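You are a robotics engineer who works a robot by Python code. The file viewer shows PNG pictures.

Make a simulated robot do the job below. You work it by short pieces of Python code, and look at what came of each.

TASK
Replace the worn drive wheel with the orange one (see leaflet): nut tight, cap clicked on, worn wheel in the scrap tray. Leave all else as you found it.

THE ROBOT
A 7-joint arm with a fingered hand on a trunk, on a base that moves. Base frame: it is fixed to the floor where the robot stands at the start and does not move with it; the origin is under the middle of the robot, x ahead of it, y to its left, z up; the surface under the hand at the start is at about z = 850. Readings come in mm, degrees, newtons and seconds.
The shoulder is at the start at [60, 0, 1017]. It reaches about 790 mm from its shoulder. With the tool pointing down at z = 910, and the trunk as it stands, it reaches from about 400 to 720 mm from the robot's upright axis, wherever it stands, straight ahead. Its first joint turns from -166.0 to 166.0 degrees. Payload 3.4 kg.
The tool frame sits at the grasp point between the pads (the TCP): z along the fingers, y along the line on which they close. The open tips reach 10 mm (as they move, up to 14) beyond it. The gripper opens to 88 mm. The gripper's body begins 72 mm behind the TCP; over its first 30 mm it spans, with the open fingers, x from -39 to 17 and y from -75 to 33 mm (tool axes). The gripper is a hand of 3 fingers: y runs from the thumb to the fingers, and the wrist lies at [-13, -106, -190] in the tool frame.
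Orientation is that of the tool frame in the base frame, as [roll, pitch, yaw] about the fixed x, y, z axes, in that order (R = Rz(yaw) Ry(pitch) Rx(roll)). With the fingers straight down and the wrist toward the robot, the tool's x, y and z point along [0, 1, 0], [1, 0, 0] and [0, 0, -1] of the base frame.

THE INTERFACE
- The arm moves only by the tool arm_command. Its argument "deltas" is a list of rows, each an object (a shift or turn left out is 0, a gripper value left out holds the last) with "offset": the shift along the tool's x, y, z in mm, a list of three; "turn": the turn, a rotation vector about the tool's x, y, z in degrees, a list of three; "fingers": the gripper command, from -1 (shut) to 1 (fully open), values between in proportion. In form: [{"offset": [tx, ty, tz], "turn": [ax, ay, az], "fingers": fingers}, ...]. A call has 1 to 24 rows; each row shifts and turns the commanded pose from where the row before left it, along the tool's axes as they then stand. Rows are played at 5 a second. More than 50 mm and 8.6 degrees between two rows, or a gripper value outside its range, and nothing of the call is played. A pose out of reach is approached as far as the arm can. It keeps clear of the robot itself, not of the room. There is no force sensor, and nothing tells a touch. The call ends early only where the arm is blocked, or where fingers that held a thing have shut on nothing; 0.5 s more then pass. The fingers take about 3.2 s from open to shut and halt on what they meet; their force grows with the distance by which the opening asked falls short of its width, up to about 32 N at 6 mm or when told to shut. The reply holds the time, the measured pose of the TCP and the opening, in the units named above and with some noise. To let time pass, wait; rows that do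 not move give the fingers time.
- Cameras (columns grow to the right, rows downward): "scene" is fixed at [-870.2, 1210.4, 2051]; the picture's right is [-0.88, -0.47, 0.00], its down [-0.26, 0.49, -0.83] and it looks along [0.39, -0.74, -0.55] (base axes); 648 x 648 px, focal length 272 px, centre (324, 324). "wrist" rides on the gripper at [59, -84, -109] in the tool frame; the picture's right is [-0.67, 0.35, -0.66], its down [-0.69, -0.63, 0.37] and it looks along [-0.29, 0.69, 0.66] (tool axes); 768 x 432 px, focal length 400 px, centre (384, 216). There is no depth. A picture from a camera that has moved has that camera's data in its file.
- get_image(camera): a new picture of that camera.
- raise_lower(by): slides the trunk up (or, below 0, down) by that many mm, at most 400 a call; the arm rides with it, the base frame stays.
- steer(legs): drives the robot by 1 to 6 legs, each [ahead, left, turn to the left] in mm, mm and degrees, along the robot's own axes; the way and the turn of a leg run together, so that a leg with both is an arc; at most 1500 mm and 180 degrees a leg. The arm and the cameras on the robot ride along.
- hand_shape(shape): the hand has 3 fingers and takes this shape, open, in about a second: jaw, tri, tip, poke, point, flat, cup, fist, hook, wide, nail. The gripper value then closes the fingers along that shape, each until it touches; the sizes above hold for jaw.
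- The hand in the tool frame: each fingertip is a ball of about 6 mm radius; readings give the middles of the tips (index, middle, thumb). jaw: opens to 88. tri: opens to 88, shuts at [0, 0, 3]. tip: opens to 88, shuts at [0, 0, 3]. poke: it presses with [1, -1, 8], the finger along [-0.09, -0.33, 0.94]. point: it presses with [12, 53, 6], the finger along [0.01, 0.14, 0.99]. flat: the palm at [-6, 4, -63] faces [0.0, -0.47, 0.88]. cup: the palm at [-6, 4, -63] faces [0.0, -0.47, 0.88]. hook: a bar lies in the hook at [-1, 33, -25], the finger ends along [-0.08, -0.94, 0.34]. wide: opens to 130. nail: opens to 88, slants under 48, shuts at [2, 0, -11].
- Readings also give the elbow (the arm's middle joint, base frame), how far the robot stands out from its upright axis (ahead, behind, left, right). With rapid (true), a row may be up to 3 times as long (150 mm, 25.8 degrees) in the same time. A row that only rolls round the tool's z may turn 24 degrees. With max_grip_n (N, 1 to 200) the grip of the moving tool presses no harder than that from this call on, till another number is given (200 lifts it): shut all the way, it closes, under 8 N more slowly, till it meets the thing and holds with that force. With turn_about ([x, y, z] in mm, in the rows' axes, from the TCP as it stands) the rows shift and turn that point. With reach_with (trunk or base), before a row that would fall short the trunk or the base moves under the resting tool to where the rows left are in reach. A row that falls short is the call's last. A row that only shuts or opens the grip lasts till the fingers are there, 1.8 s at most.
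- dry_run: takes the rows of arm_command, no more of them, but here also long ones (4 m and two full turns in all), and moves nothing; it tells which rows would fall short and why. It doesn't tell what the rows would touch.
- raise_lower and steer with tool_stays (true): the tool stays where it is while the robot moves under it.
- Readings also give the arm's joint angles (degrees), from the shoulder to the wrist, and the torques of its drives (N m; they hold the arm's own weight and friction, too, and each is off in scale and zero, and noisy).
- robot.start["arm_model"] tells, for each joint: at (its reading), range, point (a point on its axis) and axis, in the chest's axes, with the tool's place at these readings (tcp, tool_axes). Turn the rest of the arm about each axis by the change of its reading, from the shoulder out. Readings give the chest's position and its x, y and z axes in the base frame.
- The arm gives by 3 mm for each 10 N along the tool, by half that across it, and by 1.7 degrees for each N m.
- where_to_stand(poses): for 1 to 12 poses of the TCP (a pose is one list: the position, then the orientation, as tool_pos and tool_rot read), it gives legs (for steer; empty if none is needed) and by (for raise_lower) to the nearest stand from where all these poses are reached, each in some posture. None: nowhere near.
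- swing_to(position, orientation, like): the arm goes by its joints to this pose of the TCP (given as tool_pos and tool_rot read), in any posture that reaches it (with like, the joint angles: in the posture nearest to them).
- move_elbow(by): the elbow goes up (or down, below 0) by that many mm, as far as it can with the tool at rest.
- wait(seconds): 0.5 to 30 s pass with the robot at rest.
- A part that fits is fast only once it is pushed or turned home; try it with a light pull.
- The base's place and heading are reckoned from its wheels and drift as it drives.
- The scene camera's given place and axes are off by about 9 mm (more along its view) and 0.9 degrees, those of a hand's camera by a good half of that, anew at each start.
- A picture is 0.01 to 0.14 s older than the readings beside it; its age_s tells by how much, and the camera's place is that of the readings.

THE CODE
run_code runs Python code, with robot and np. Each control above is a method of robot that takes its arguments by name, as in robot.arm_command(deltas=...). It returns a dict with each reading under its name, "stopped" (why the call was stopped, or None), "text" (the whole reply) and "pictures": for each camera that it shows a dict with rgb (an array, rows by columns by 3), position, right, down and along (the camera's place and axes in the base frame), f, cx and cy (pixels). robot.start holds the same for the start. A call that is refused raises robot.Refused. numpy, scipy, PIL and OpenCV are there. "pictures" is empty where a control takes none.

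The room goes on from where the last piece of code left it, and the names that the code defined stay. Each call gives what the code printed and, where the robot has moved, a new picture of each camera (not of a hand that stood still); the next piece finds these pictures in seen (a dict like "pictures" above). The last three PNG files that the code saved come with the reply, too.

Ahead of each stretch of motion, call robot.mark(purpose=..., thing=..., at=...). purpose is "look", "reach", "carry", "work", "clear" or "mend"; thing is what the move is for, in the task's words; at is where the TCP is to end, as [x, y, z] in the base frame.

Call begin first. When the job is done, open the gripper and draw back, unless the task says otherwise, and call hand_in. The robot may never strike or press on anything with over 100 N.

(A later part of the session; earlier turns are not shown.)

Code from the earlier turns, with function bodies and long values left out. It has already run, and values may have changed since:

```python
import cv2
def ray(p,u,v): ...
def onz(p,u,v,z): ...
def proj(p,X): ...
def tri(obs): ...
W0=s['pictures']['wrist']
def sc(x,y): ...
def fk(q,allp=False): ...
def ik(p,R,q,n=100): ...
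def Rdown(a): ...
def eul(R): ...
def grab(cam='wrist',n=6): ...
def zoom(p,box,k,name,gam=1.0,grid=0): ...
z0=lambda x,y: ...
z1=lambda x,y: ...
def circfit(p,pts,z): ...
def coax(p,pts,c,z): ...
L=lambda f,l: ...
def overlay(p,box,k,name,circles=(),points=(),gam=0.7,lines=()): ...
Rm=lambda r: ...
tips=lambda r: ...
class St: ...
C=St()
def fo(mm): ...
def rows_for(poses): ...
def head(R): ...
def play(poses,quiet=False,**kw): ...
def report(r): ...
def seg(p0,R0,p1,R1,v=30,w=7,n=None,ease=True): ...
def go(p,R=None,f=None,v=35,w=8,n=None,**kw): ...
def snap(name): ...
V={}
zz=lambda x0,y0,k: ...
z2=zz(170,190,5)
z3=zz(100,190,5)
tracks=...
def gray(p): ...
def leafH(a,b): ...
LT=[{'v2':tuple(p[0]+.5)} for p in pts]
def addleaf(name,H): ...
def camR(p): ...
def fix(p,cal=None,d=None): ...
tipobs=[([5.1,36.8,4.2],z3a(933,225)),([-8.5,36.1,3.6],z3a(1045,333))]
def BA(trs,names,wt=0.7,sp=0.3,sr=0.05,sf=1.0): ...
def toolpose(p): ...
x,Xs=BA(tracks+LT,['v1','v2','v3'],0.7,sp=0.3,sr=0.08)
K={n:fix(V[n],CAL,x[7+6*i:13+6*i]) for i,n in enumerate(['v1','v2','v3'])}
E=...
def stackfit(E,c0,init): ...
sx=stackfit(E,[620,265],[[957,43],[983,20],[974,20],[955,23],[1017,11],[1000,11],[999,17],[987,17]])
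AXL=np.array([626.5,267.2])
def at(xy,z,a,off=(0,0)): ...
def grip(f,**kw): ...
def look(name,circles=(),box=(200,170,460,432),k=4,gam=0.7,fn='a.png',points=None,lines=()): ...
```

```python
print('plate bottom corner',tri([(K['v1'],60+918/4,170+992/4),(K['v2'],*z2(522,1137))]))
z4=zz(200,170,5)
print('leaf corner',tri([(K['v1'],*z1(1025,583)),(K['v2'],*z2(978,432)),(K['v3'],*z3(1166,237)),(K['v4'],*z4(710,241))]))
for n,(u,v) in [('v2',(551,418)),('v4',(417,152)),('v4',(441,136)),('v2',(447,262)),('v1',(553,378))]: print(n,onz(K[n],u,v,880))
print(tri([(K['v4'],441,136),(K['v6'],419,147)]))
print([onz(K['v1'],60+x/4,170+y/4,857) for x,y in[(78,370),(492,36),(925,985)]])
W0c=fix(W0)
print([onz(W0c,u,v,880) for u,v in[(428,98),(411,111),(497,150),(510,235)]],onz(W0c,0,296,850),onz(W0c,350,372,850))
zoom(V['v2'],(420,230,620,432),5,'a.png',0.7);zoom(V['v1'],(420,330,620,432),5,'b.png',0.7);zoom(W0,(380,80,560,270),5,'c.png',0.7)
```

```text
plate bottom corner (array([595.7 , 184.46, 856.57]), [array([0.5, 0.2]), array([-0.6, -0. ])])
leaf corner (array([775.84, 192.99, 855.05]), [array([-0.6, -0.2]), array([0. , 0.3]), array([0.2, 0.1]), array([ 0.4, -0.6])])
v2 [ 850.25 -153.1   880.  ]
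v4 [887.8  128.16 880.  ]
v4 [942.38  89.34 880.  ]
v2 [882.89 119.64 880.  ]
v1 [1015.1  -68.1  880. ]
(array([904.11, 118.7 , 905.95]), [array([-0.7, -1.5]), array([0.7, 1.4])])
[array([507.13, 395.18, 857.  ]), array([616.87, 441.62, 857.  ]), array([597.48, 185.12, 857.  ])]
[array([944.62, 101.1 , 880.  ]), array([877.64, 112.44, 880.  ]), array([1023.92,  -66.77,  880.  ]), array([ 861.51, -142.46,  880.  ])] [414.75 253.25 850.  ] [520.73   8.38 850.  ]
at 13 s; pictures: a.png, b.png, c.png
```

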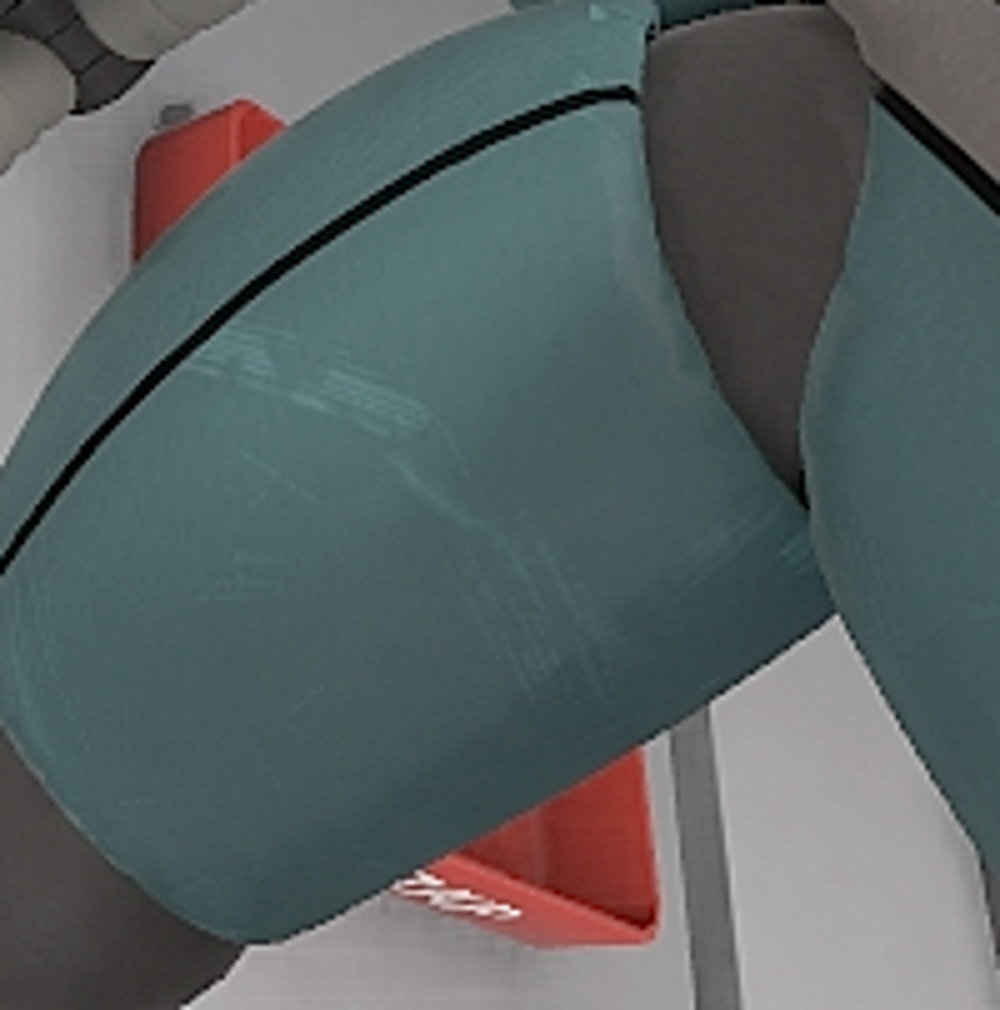

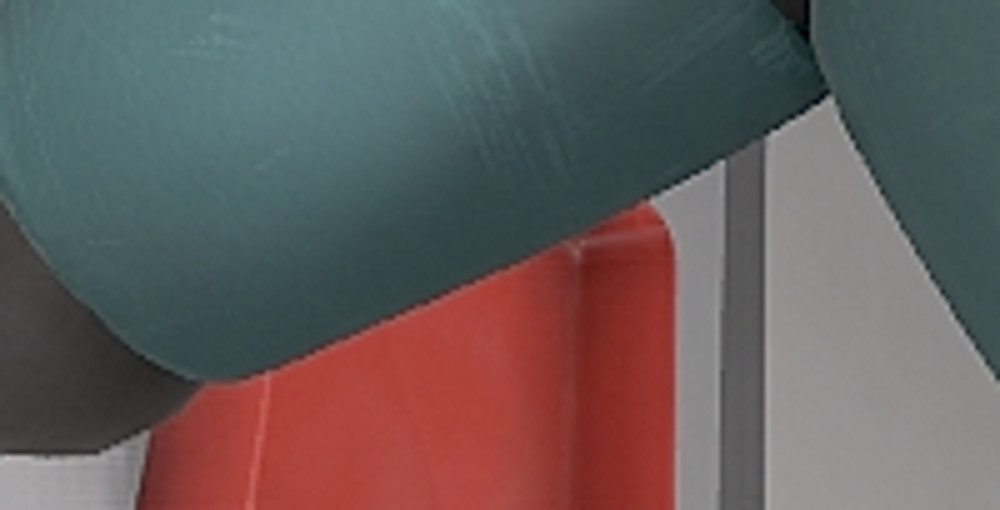

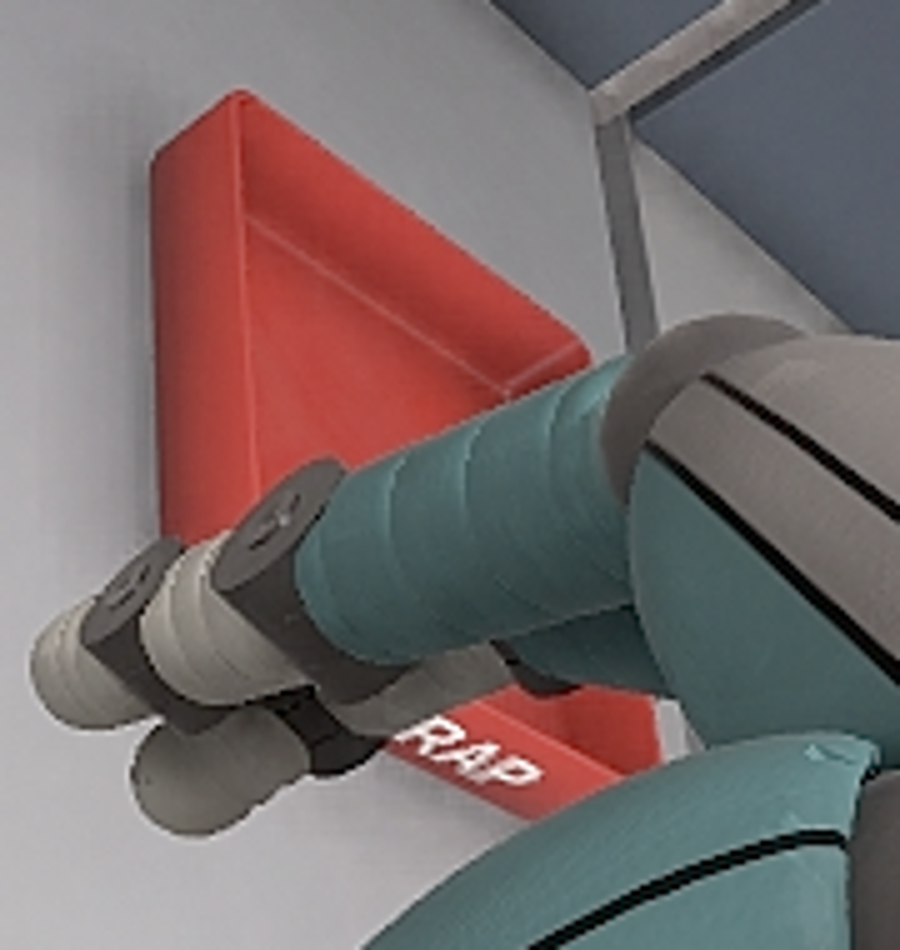

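```python
def path(wps,v=40,w=8,acc=14,rad=35,hw=None):
    # wps: list of (pos, heading); rounded polyline from the commanded pose, smooth speed
    h0=getattr(C,'h',None)
    h0=head(C.R) if h0 is None else h0+((head(C.R)-h0+180)%360-180)
    kk=v/w
    Q=[np.r_[C.p,h0*kk]]+[np.r_[p,a*kk] for p,a in wps]
    D=[Q[0]]
    for i in range(1,len(Q)-1):
        a,b,c_=Q[i-1],Q[i],Q[i+1];la,lb=np.linalg.norm(b-a),np.linalg.norm(c_-b)
        p0=b+(a-b)/la*min(rad,la*.5);p2=b+(c_-b)/lb*min(rad,lb*.5)
        D+=list(np.linspace(D[-1],p0,30)[1:])
        D+=[(1-t)**2*p0+2*t*(1-t)*b+t*t*p2 for t in np.linspace(0,1,30)[1:]]
    D+=list(np.linspace(D[-1],Q[-1],30)[1:]);D=np.array(D)
    S=np.r_[0,np.cumsum(np.linalg.norm(np.diff(D,axis=0),axis=1))];Lg=S[-1]
    vm=min(v,np.sqrt(Lg*acc));T=Lg/vm+vm/acc;n=int(np.ceil(T));out=[]
    for i in range(1,n+1):
        t=T*i/n;ta=vm/acc
        d=.5*acc*t*t if t<ta else (Lg-.5*acc*(T-t)**2 if t>T-ta else .5*vm*ta+vm*(t-ta))
        q=np.array([np.interp(d,S,D[:,j]) for j in range(4)])
        out.append([q[:3],Rdown(q[3]/kk),None])
    C.h=wps[-1][1]
    return out
def fingers_at(ps,i,f): ps[i][2]=f;return ps
def dry(ps):
    step=int(np.ceil(len(ps)/24));q=ps[::-1][::step][::-1]
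    print(robot.dry_run(deltas=rows_for(q))['text'])
PCAP=np.array([640,10.]);PNUT=np.array([617,66.]);PWAS=np.array([592,124.])
ps=path([([630,150,1040],-12),([640,10,940],0),([640,10,872],0)])
dry(ps)
robot.mark(purpose="carry",thing="cap",at=[640,10,865])
play(ps)
look('v7')
```

```text
every row is in reach
fingertips at the last pose, as now bent (base frame): [[652.0, 14.0, 870.0], [653.0, 1.0, 870.0], [625.0, 10.0, 871.0]]
t 16.8 pos [640.3, 9.7, 872.3] err [ 0.3 -0.3  0.3] rerr [-0.1  0.  -0.1] head -0.1 open 16.0 stop None
   tips [[6.4, 11.7, 2.5], [-8.4, 11.4, 2.6], [-0.2, -16.8, 1.9]] q [28.0, 20.2, 3.7, 128.5, 1.7, -5.6, -3.9] tq [-0.09, -7.95, -0.01, -4.02, 0.09, -0.52, -0.02]
at 17 s; pictures: scene, wrist, a.png
```

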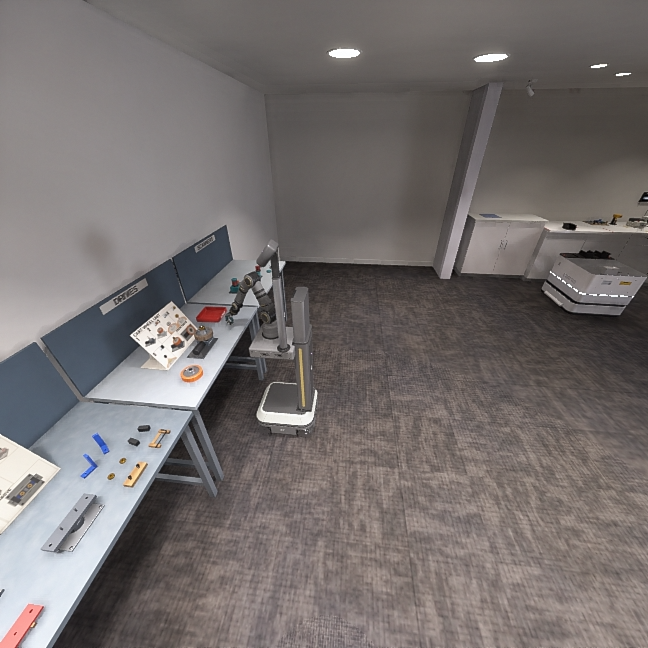

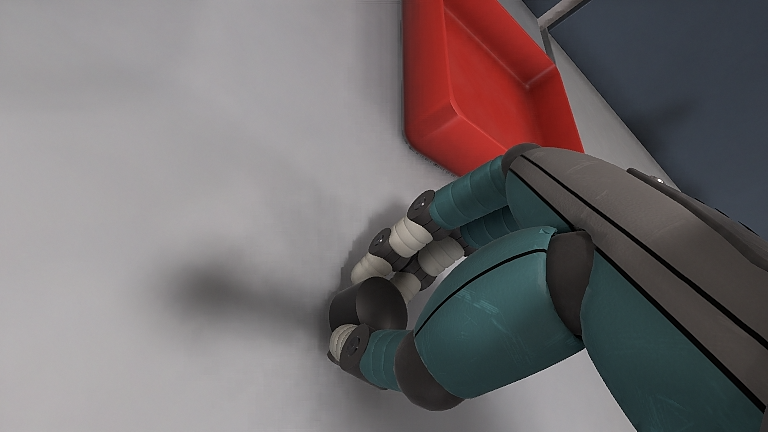

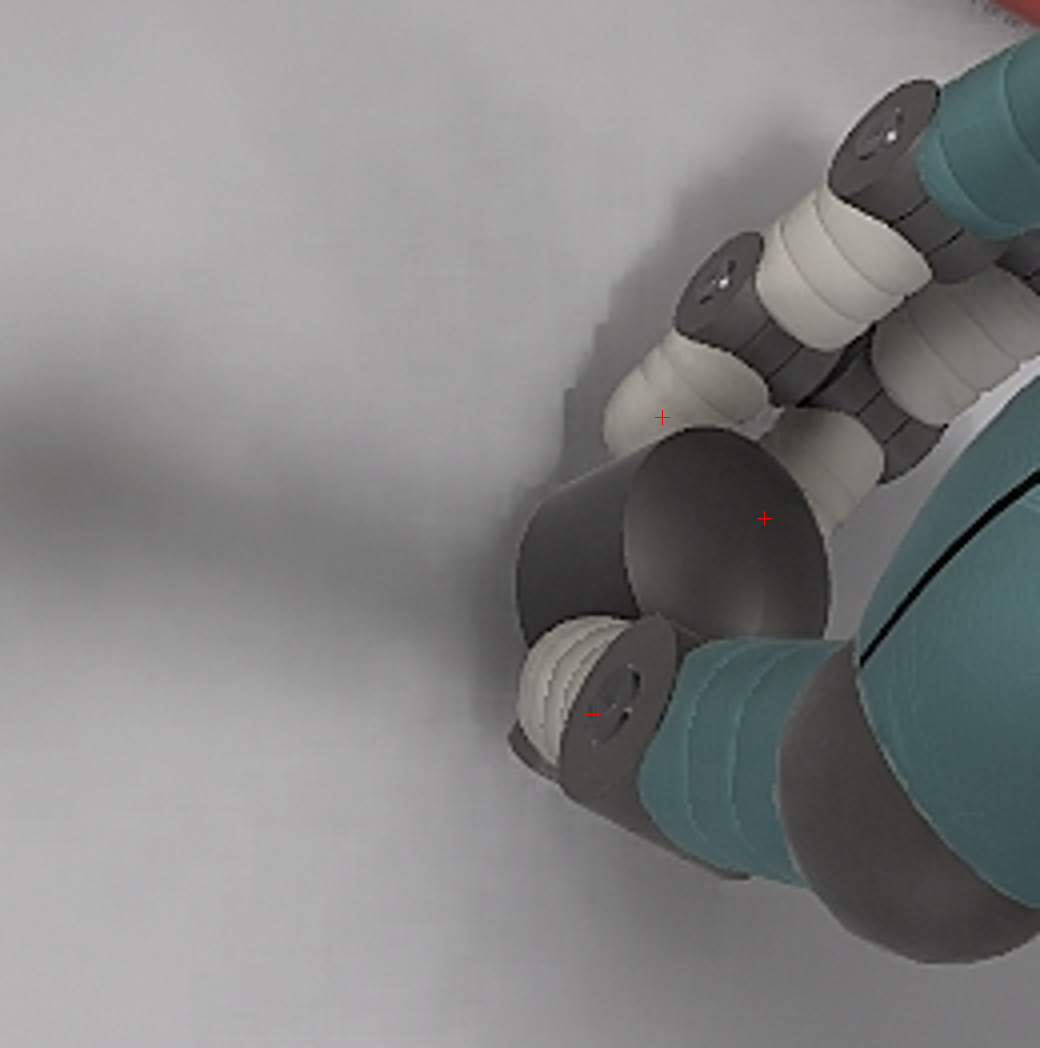

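```python
def tq(r=None): return np.array((r or C.last)['joint torques'])
t0=tq()
for z in (866,864,862.5,861):
    go([640,10,z],v=5)
    if tq()[1]-t0[1]>1.2: break
look('v8')
```

```text
t 17.5 pos [640.5, 9.0, 867.3] err [ 0.5 -1.   1.3] rerr [-0.1  0.  -0.1] head -0.1 open 16.0 stop None
   tips [[6.4, 11.7, 2.5], [-8.4, 11.4, 2.6], [-0.2, -16.8, 1.9]] q [28.2, 21.1, 3.8, 128.4, 1.6, -6.5, -3.9] tq [-0.34, -7.78, 0.0, -3.3, 0.09, -0.53, 0.0]
t 18.4 pos [641.9, 9.7, 865.7] err [ 1.9 -0.3  1.7] rerr [-0.1  0.  -0.1] head -0.1 open 16.0 stop None
   tips [[6.4, 11.7, 2.5], [-8.4, 11.4, 2.6], [-0.2, -16.8, 1.9]] q [28.2, 21.7, 3.8, 128.2, 1.5, -6.9, -3.9] tq [-0.4, -8.58, 0.02, -3.44, 0.08, -0.53, 0.02]
t 18.9 pos [641.7, 10.6, 862.6] err [1.7 0.6 0.1] rerr [-0.1  0.  -0.1] head -0.1 open 16.5 stop None
   tips [[6.4, 11.7, 2.5], [-8.4, 11.4, 2.6], [-0.2, -16.8, 1.9]] q [28.1, 21.9, 3.7, 128.3, 1.6, -7.2, -3.9] tq [-0.03, -8.05, 0.11, -3.58, 0.04, -0.54, 0.01]
t 19.6 pos [641.2, 10.1, 862.7] err [1.2 0.1 1.7] rerr [-0.1  0.  -0.1] head -0.1 open 16.5 stop None
   tips [[6.4, 11.7, 2.5], [-8.4, 11.4, 2.6], [-0.2, -16.8, 1.9]] q [27.9, 22.2, 3.6, 128.2, 1.7, -7.4, -3.9] tq [-0.34, -8.16, -0.14, -3.95, 0.11, -0.36, -0.04]
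at 20 s; pictures: scene, wrist, a.png
```

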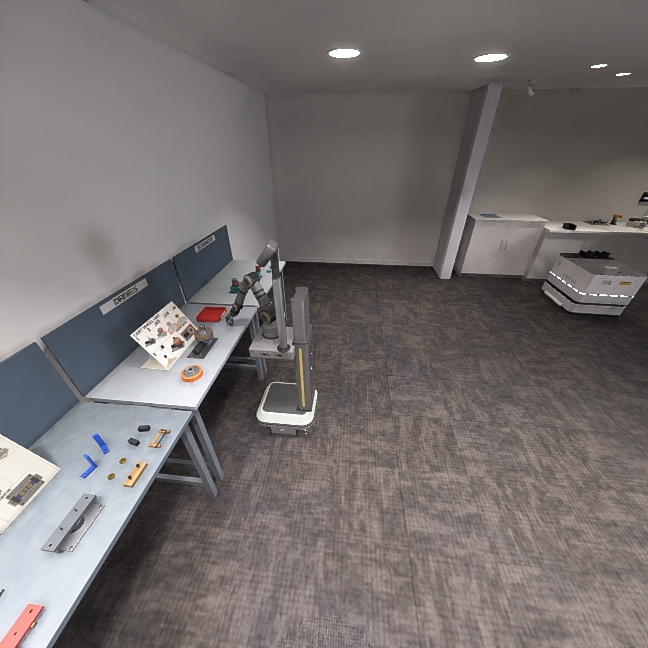

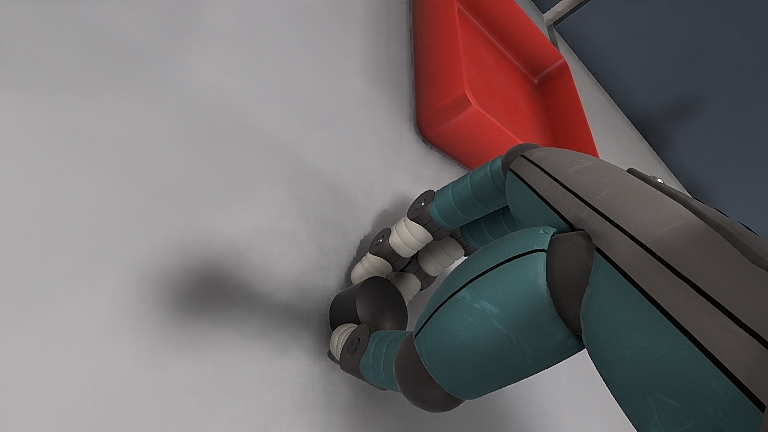

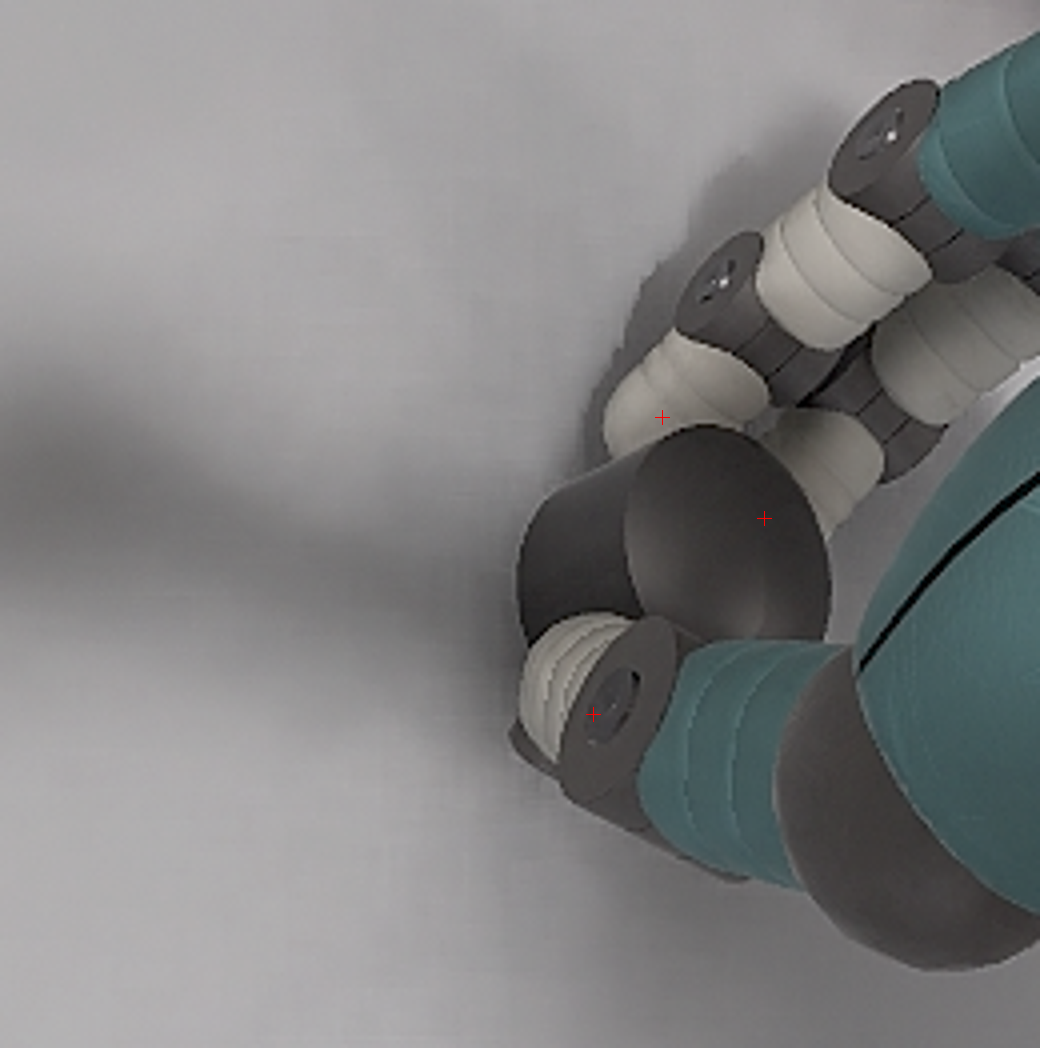

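```python
CAPT=(C.p.copy(),C.R.copy())
robot.mark(purpose="clear",thing="cap",at=[640,10,900])
grip(fo(40));look('v9',fn='b.png')
ps=path([([640,10,960],-5),([632,130,1050],-35),(at(AXL,1045,-70,(-1.5,-1)),-70),(at(AXL,1025,-70,(-1.5,-1)),-70)],rad=50)
ps[3][2]=fo(56)
dry(ps+[[at(AXL,995,a,(-1.5,-1)),Rdown(a),None] for a in range(-70,141,10)])
```

```text
t 21.1 pos [641.3, 10.2, 862.6] err [1.3 0.2 1.6] rerr [-0.1  0.  -0.1] head -0.1 open 40.0 stop None
   tips [[4.9, 26.0, 3.5], [-9.1, 25.5, 3.4], [-0.4, -26.7, 1.9]] q [27.8, 22.2, 3.5, 128.2, 1.7, -7.3, -4.0] tq [0.04, -8.52, 0.06, -3.82, 0.02, -0.43, 0.03]
every row is in reach
fingertips at the last pose, as now bent (base frame): [[602.0, 280.0, 993.0], [611.0, 290.0, 993.0], [646.0, 249.0, 994.0]]
at 21 s; pictures: scene, wrist, b.png
```

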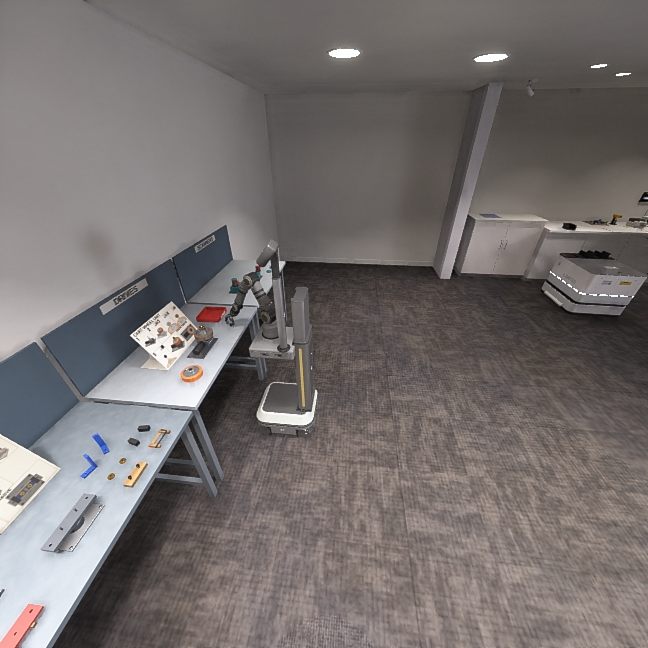

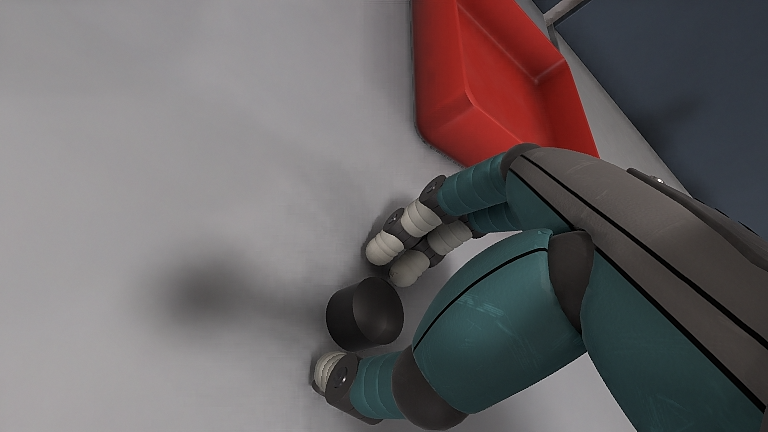

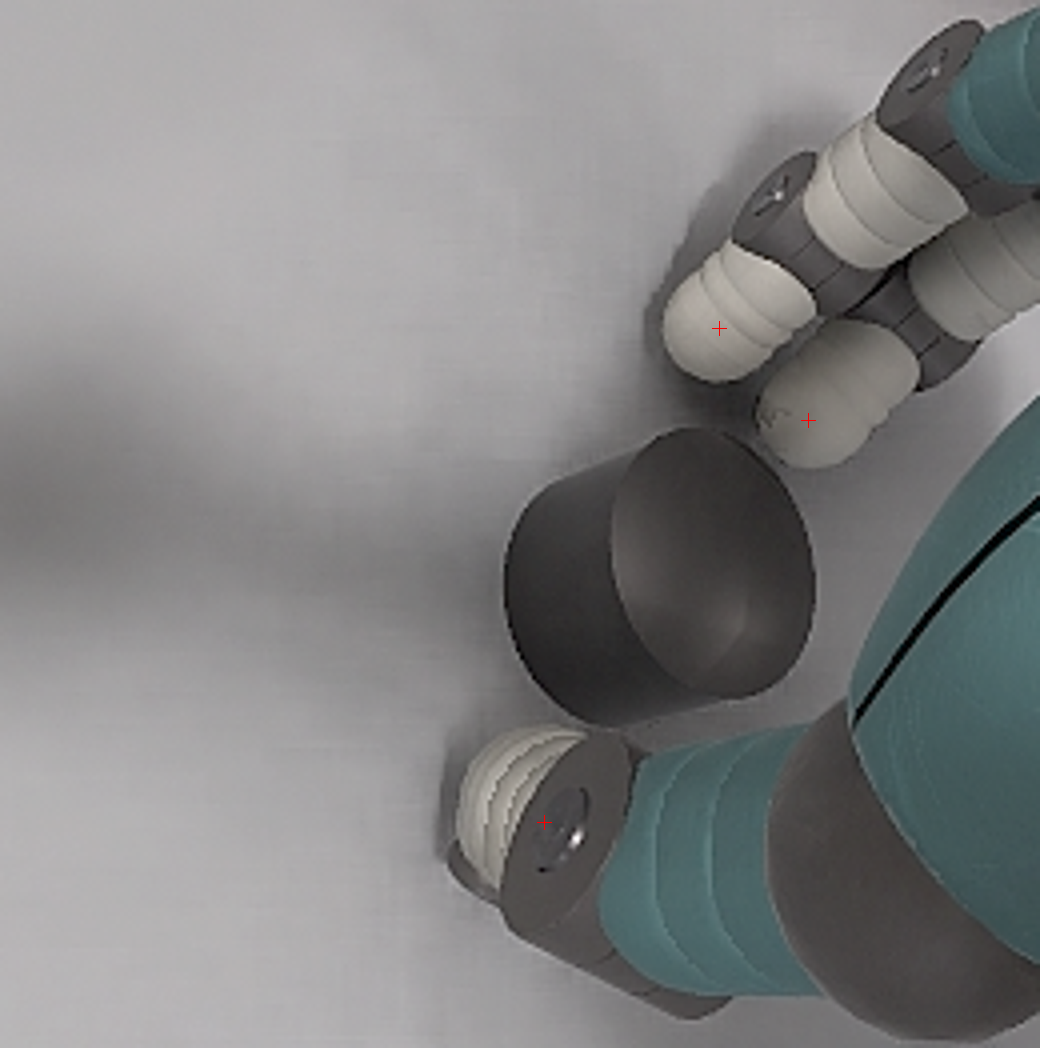

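```python
robot.mark(purpose="reach",thing="nut",at=[626,267,995])
play(ps)
look('v10',[(*sx[:2],*a) for a in sx[2:].reshape(-1,2)[[0,1,6]]],box=(100,170,420,432))
```

```text
t 25.8 pos [628.3, 267.2, 1025.9] err [0.05 0.43 0.9 ] rerr [-0.13  0.06  0.1 ] head -69.9 open 56.7 stop None
   tips [[4.4, 33.9, 3.1], [-9.5, 33.8, 3.2], [0.4, -35.2, 2.8]] q [-40.2, 43.6, -32.4, 63.5, -13.7, 89.0, 107.8] tq [0.05, -12.13, -2.08, -4.42, -0.43, 0.03, -0.04]
at 26 s; pictures: scene, wrist, a.png
```

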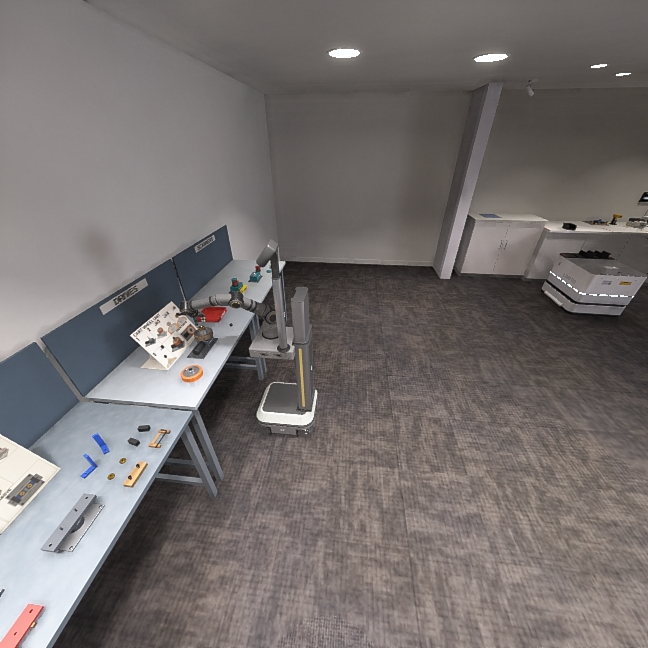

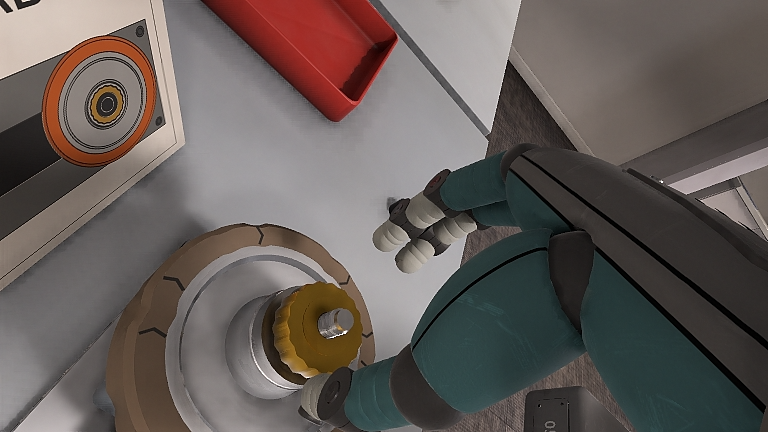

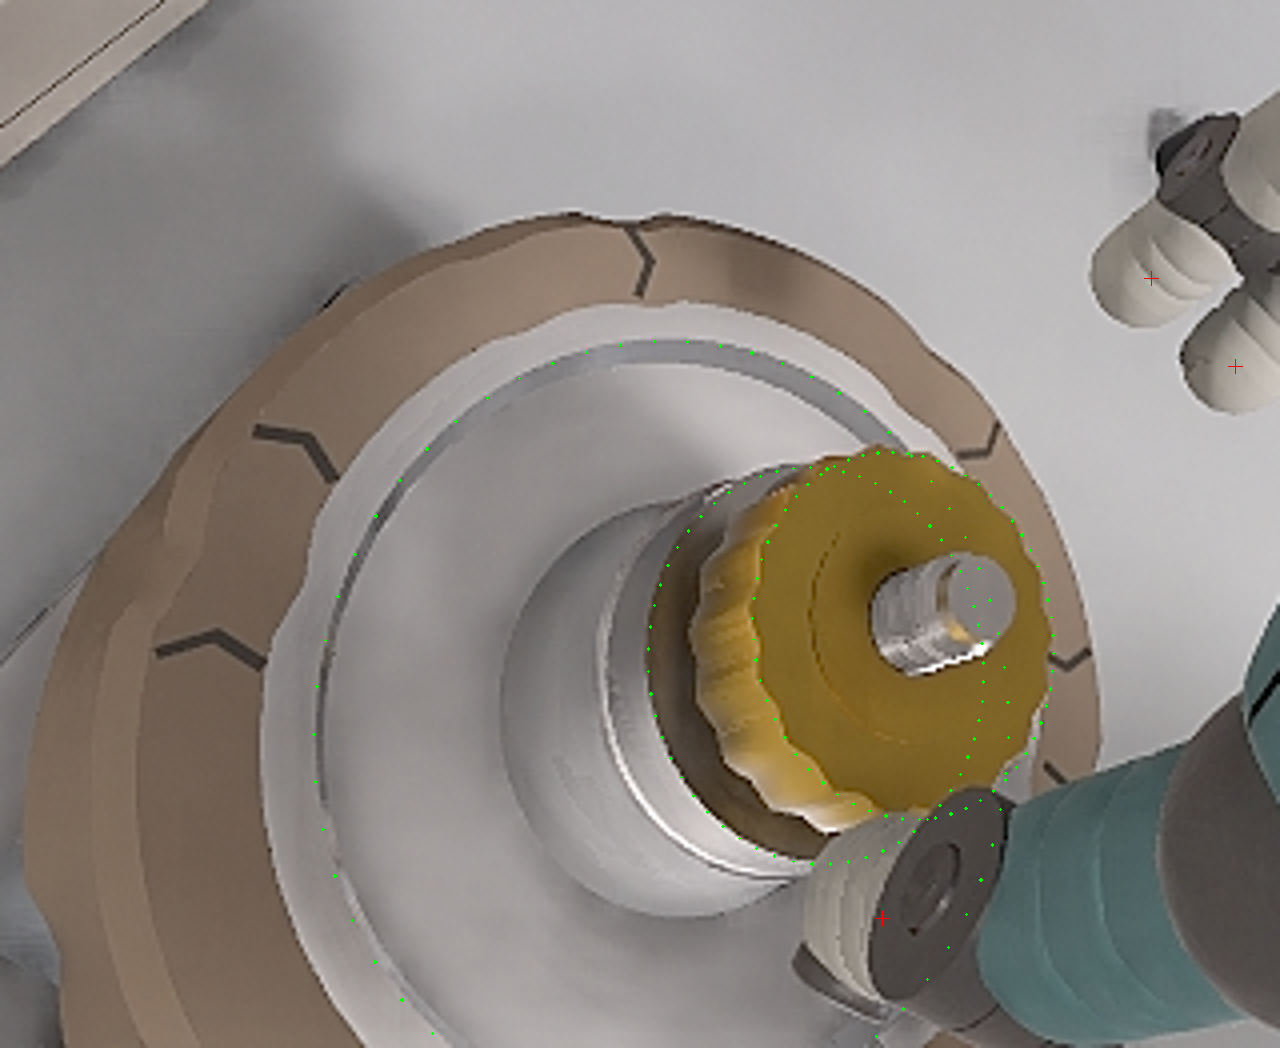

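```python
z6=zz(200,170,4);z10=zz(100,170,4)
tracks[4]['v6']=z6(497,1013);tracks[4]['v10']=z10(987,452)
tracks[3]['v10']=z10(1068,668)
tracks[5].update(v4=z4(364,269),v6=z6(166,301),v10=z10(306,438))
tracks[6].update(v4=z4(160,310),v6=z6(10,339),v10=z10(219,636))
tracks.append(dict(v3=z3(1098,376),v4=z4(743,443),v6=z6(457,420),v10=z10(651,261)))
LX=np.array(Xs[9:]);lc=LX.mean(0);ln=np.linalg.svd(LX-lc)[2][2];print('leaf plane',lc,ln,np.std((LX-lc)@ln))
def planeH(a,b):
    src=np.array([(100,50),(500,50),(370,260),(250,190)],float);dst=[]
    for u,v in src:
        o,d=ray(a,u,v);dst.append(proj(b,o+d*((lc-o)@ln)/(d@ln)))
    return cv2.getPerspectiveTransform(np.float32(src-.5),np.float32(np.array(dst)-.5))
for n in('v4','v5','v6','v10'): print(n,addleaf(n,planeH(K['v2'],K[n])))
tipobs+=[([5.1,28.7,3.5],z4(908,385)),([-8.3,27.8,3.0],z4(1022,493)),([4.9,26,3.5],z6(718,327)),([-9.1,25.5,3.4],z6(809,414)),([4.4,33.9,3.1],z10(1143,275)),([-9.5,33.8,3.2],z10(1233,361))]
names=['v1','v2','v3','v4','v6','v10']
x,Xs=BA(tracks+LT,names,0.5,sp=0.5,sr=0.12);CAL=x[:7];print(np.array(Xs[:10]))
K.update({n:fix(V[n],CAL,x[7+6*i:13+6*i]) for i,n in enumerate(names)})
E['rim']['v10']=L(z10,[(660,339),(520,377),(400,478),(330,620),(316,740),(780,362),(880,422)])
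E['wtop']['v10']=L(z10,[(648,650),(665,565),(720,495),(665,745),(725,830),(800,860)])
E['wbot']['v10']=L(z10,[(603,660),(625,570),(620,770),(690,855),(770,880)])
E['hubbase']['v10']=L(z10,[(501,710),(530,595),(610,517),(525,820),(600,897),(680,917),(750,902)])
E['studtop']={'v10':L(z10,[(946,595),(958,562),(985,555),(1015,600),(1003,632),(975,636)]),'v6':L(z6,[(430,620),(442,592),(465,586),(495,630),(482,659),(455,660)])}
E['studbot']={'v10':L(z10,[(871,615),(885,578),(882,652),(915,675)]),'v6':L(z6,[(362,645),(375,610),(374,677),(405,694)])}
sx=stackfit(E,[626,267],[[957,43],[983,20],[974,20],[955,23],[1017,11],[1000,11],[999,17],[987,17],[1009,4],[999,5]])
```

```text
leaf plane [757.44 382.97 950.53] [-0.8  -0.33  0.5 ] 2.3489848255193464
v4 16
v5 16
v6 22
v10 3
cal [ 0.37  3.32 -1.32  0.7   0.3   0.17  0.36] sd [0.8  1.19 0.9  0.26 0.18 0.28 0.86] rms 2.535 tips [array([ 0.48, -0.58]), array([-0.85, -0.67]), array([ 0.  , -0.42]), array([-1.49,  0.15]), array([ 0.14, -0.42]), array([-0.44,  0.68]), array([1.84, 0.35]), array([0.45, 0.57])]
[[-0.53  0.13 -0.14  0.15 -0.04 -0.14]
 [ 0.02 -0.03 -0.57  0.02  0.08  0.05]
 [ 0.15  0.17 -0.38  0.05 -0.01 -0.07]
 [-0.06  0.12  0.11 -0.08  0.05  0.32]
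 [ 0.64 -1.16  0.6  -0.1   0.01 -0.01]
 [-0.18  0.4   0.39 -0.02 -0.01 -0.04]]
[[595.72 312.27 956.54]
 [572.41 276.78 956.76]
 [586.65 230.13 953.58]
 [597.99 221.01 956.52]
 [619.74 218.77 963.91]
 [674.94 291.79 955.68]
 [661.38 308.7  956.  ]
 [615.62 320.59 956.51]
 [600.06 197.02 860.28]
 [675.69 244.68 956.31]]
axis [626.4  267.35] rms 0.33573969538657455
{'rim': array([954.91,  44.05]), 'wtop': array([980.66,  20.85]), 'wbot': array([972.37,  22.01]), 'hubbase': array([952.02,  24.17]), 'captop': array([1015.13,   11.99]), 'capbot': array([998.67,  11.88]), 'nuttop': array([996.74,  18.23]), 'nutbot': array([985.64,  18.71]), 'studtop': array([1009.45,    4.05]), 'studbot': array([998.02,   5.25])}
at 26 s; pictures: none, as the robot has not moved
```

```python
AXL=np.array([626.4,267.3]);OFF=(-1.5,-1.0)
go(at(AXL,994,-70,OFF),-70,v=15)
look('v11',fn='c.png')
grip(-1,max_grip_n=200)
stack=lambda idx:[(*sx[:2],*a) for a in sx[2:].reshape(-1,2)[idx]]
look('v12',stack([0,1,8]),fn='a.png')
robot.mark(purpose="work",thing="nut",at=[626,267,996])
def turn(a0,a1,za,zb,off=None,w=8.0,xy=None):
    off=OFF if off is None else off;xy=AXL if xy is None else xy
    n=int(np.ceil(abs(a1-a0)/w))+1
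    st=np.ones(n);st[0]=st[-1]=.5;t=np.cumsum(st)/st.sum()
    C.h=a1
    return [[at(xy,za+(zb-za)*u,a0+(a1-a0)*u,off),Rdown(a0+(a1-a0)*u),None] for u in t]
play(turn(-70,-15,994,994.3))
look('v13',stack([0,1,8]),fn='b.png')
```

```text
t 27.1 pos [629.4, 265.5, 995.8] err [ 1.25 -1.37  1.8 ] rerr [-0.13  0.06  0.1 ] head -69.9 open 56.7 stop None
   tips [[4.4, 33.9, 3.1], [-9.5, 33.8, 3.2], [0.4, -35.2, 2.8]] q [-40.5, 45.2, -31.9, 66.8, -13.2, 84.8, 109.8] tq [-0.06, -11.68, -2.11, -4.32, -0.4, 0.05, 0.07]
t 29.1 pos [630.4, 266.1, 994.9] err [ 2.25 -0.77  0.9 ] rerr [-0.13  0.06  0.1 ] head -69.9 open 22.8 stop None
   tips [[5.3, 18.5, 2.2], [-9.9, 19.7, 2.3], [1.0, -23.4, 2.5]] q [-40.5, 45.2, -31.9, 66.7, -13.2, 84.8, 109.8] tq [-0.07, -12.28, -1.77, -4.18, -0.3, 0.25, -0.03]
t 31.3 pos [628.0, 270.3, 995.6] err [0.25 1.81 1.3 ] rerr [-0.17 -0.26  0.3 ] head -14.7 open 22.3 stop None
   tips [[6.2, 17.2, 3.1], [-9.0, 19.9, 2.5], [-3.2, -22.1, 2.1]] q [-43.3, 22.3, -28.0, 99.7, -30.6, 42.7, 76.1] tq [1.72, -9.8, -2.56, -4.18, -0.65, 0.59, -0.16]
at 31 s; pictures: scene, wrist, c.png, a.png, b.png
```

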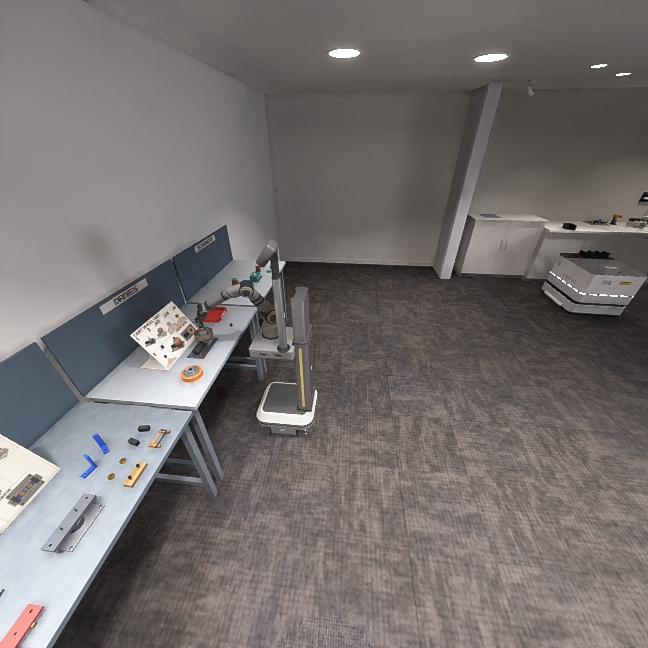

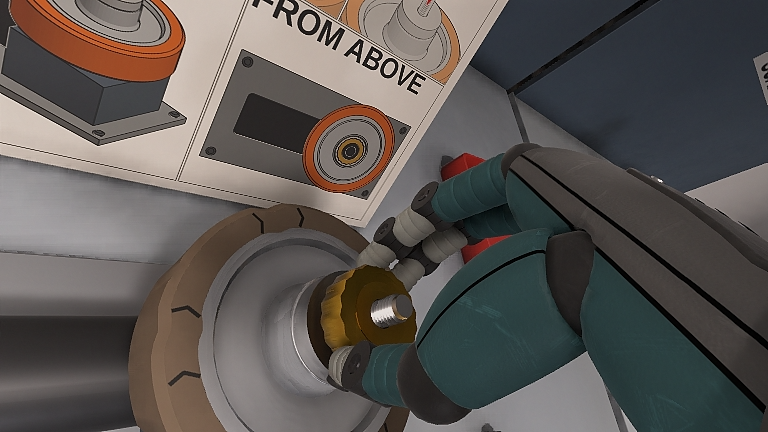

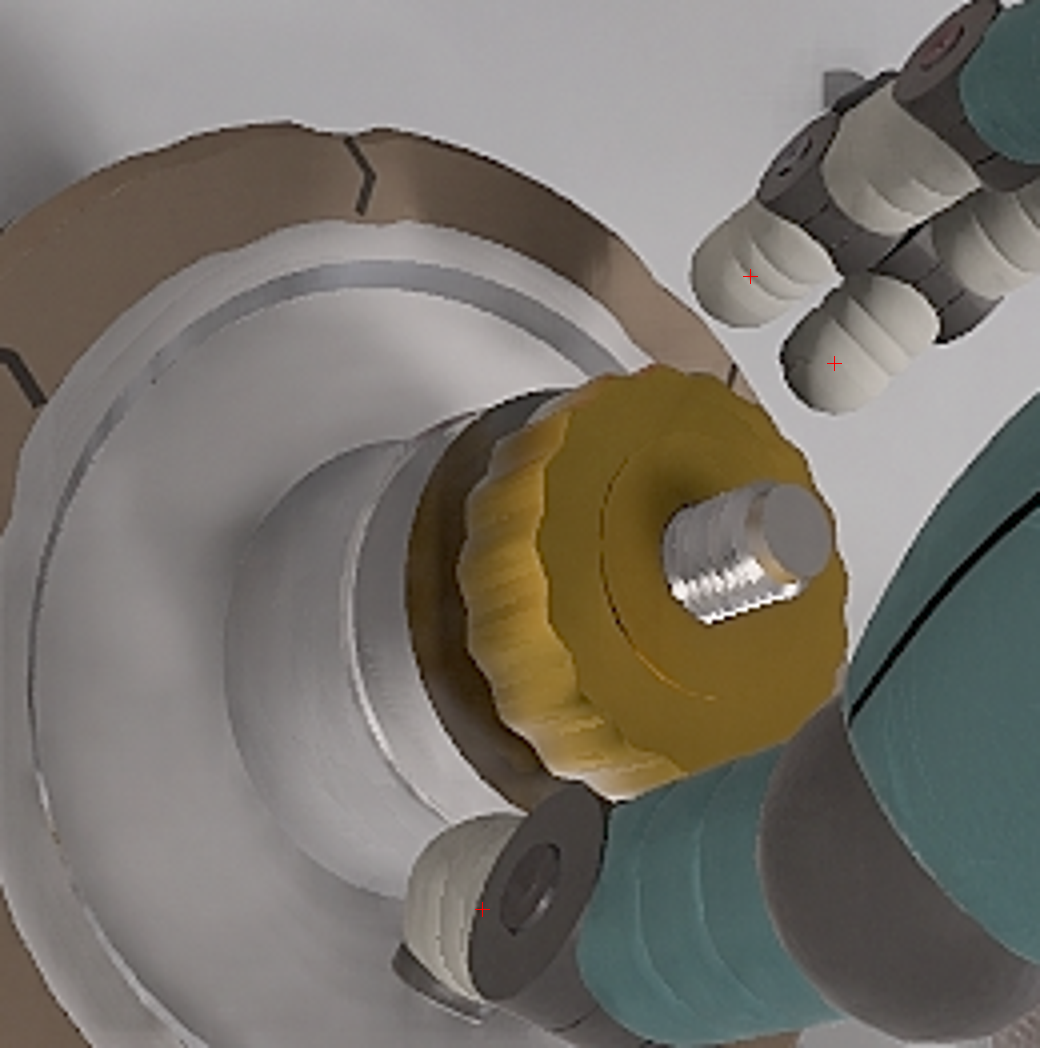

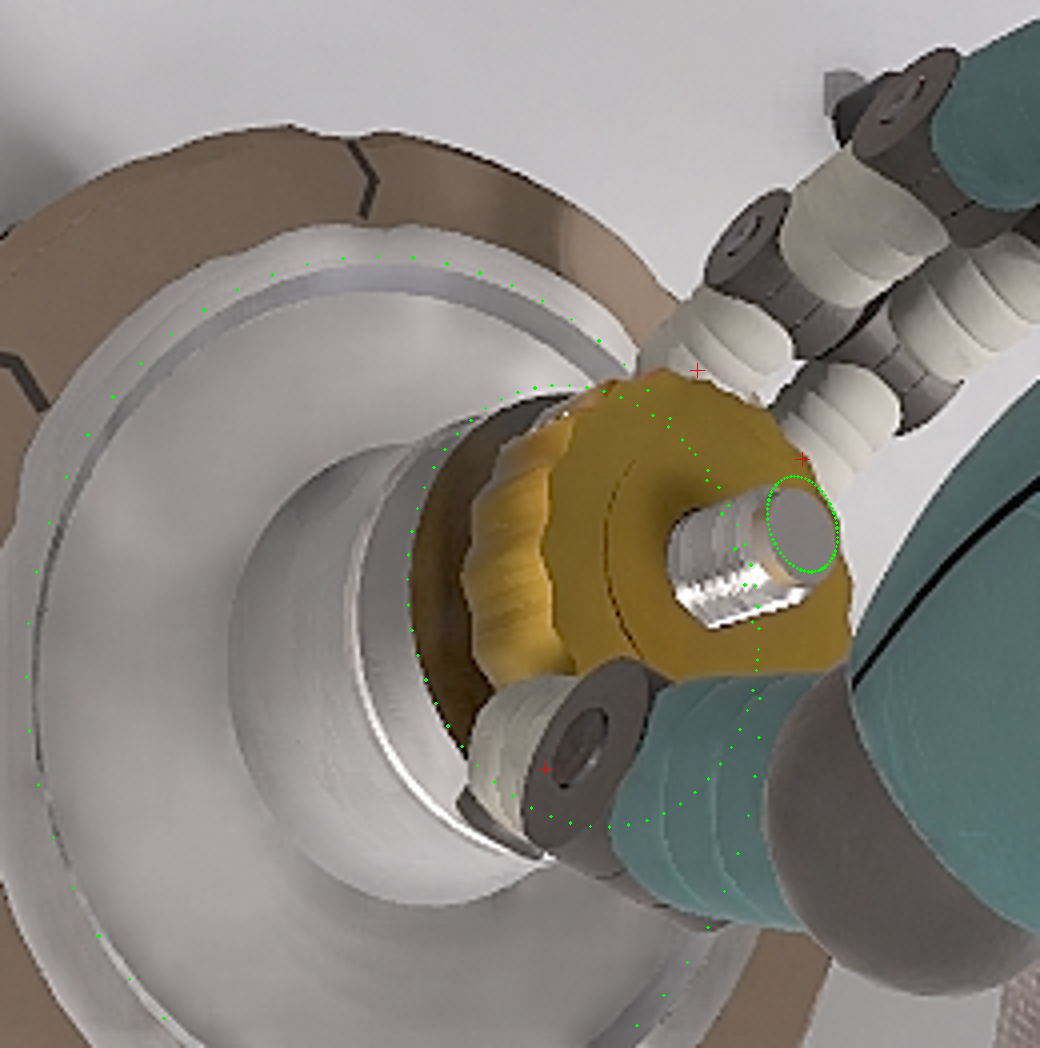

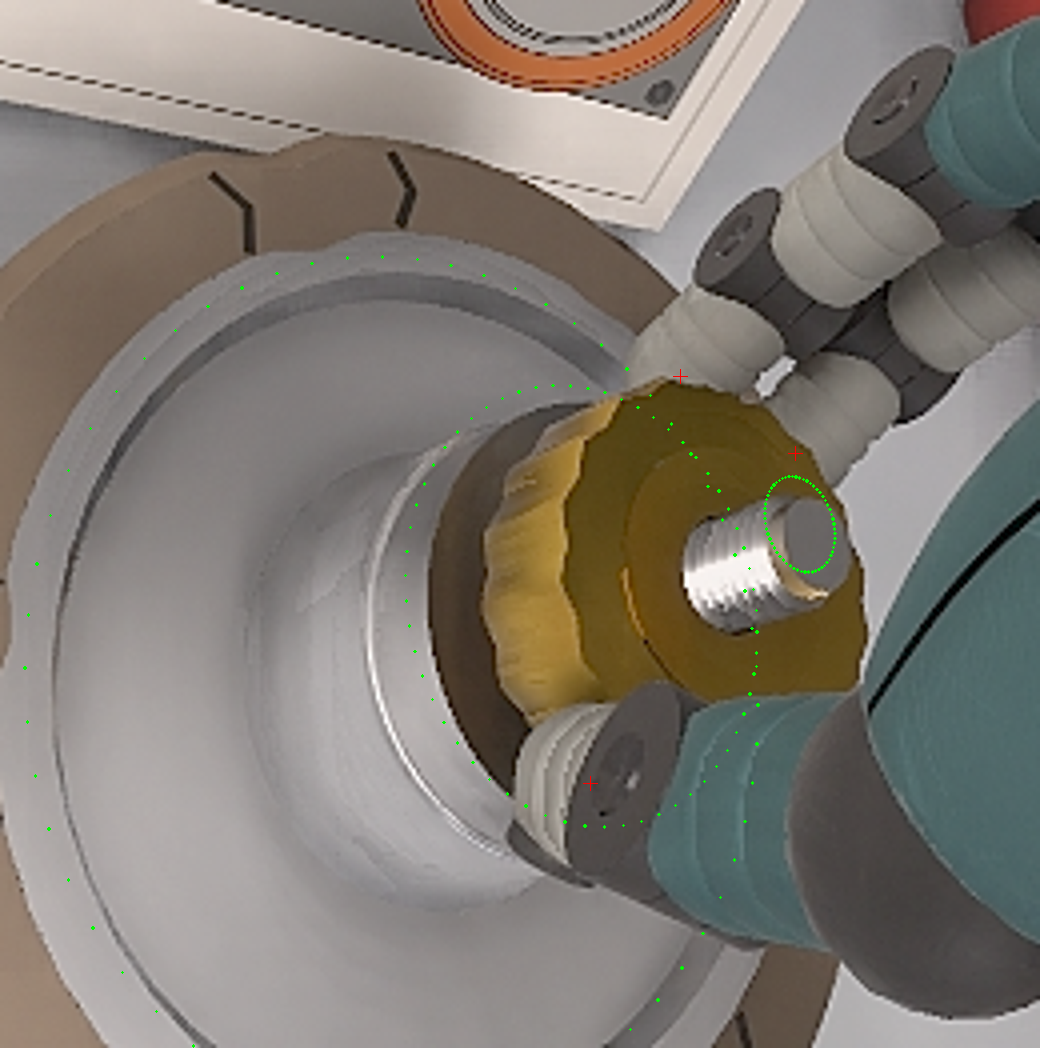

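```python
OFF=(-2.0,-1.0)
play(turn(-15,135,994.3,995.0))
look('v14',stack([0,1,8]),fn='b.png')
```

```text
t 35.8 pos [624.8, 265.7, 997.1] err [ 0.52 -0.89  2.1 ] rerr [ 0.14 -0.28 -0.4 ] head 134.6 open 22.3 stop None
   tips [[6.4, 18.2, 2.1], [-9.4, 19.2, 3.6], [0.4, -23.7, 3.2]] q [17.2, 49.7, 30.5, 58.3, 12.7, 87.2, -107.9] tq [0.7, -12.51, 1.69, -6.14, 0.04, -0.66, -0.2]
at 36 s; pictures: scene, wrist, b.png
```

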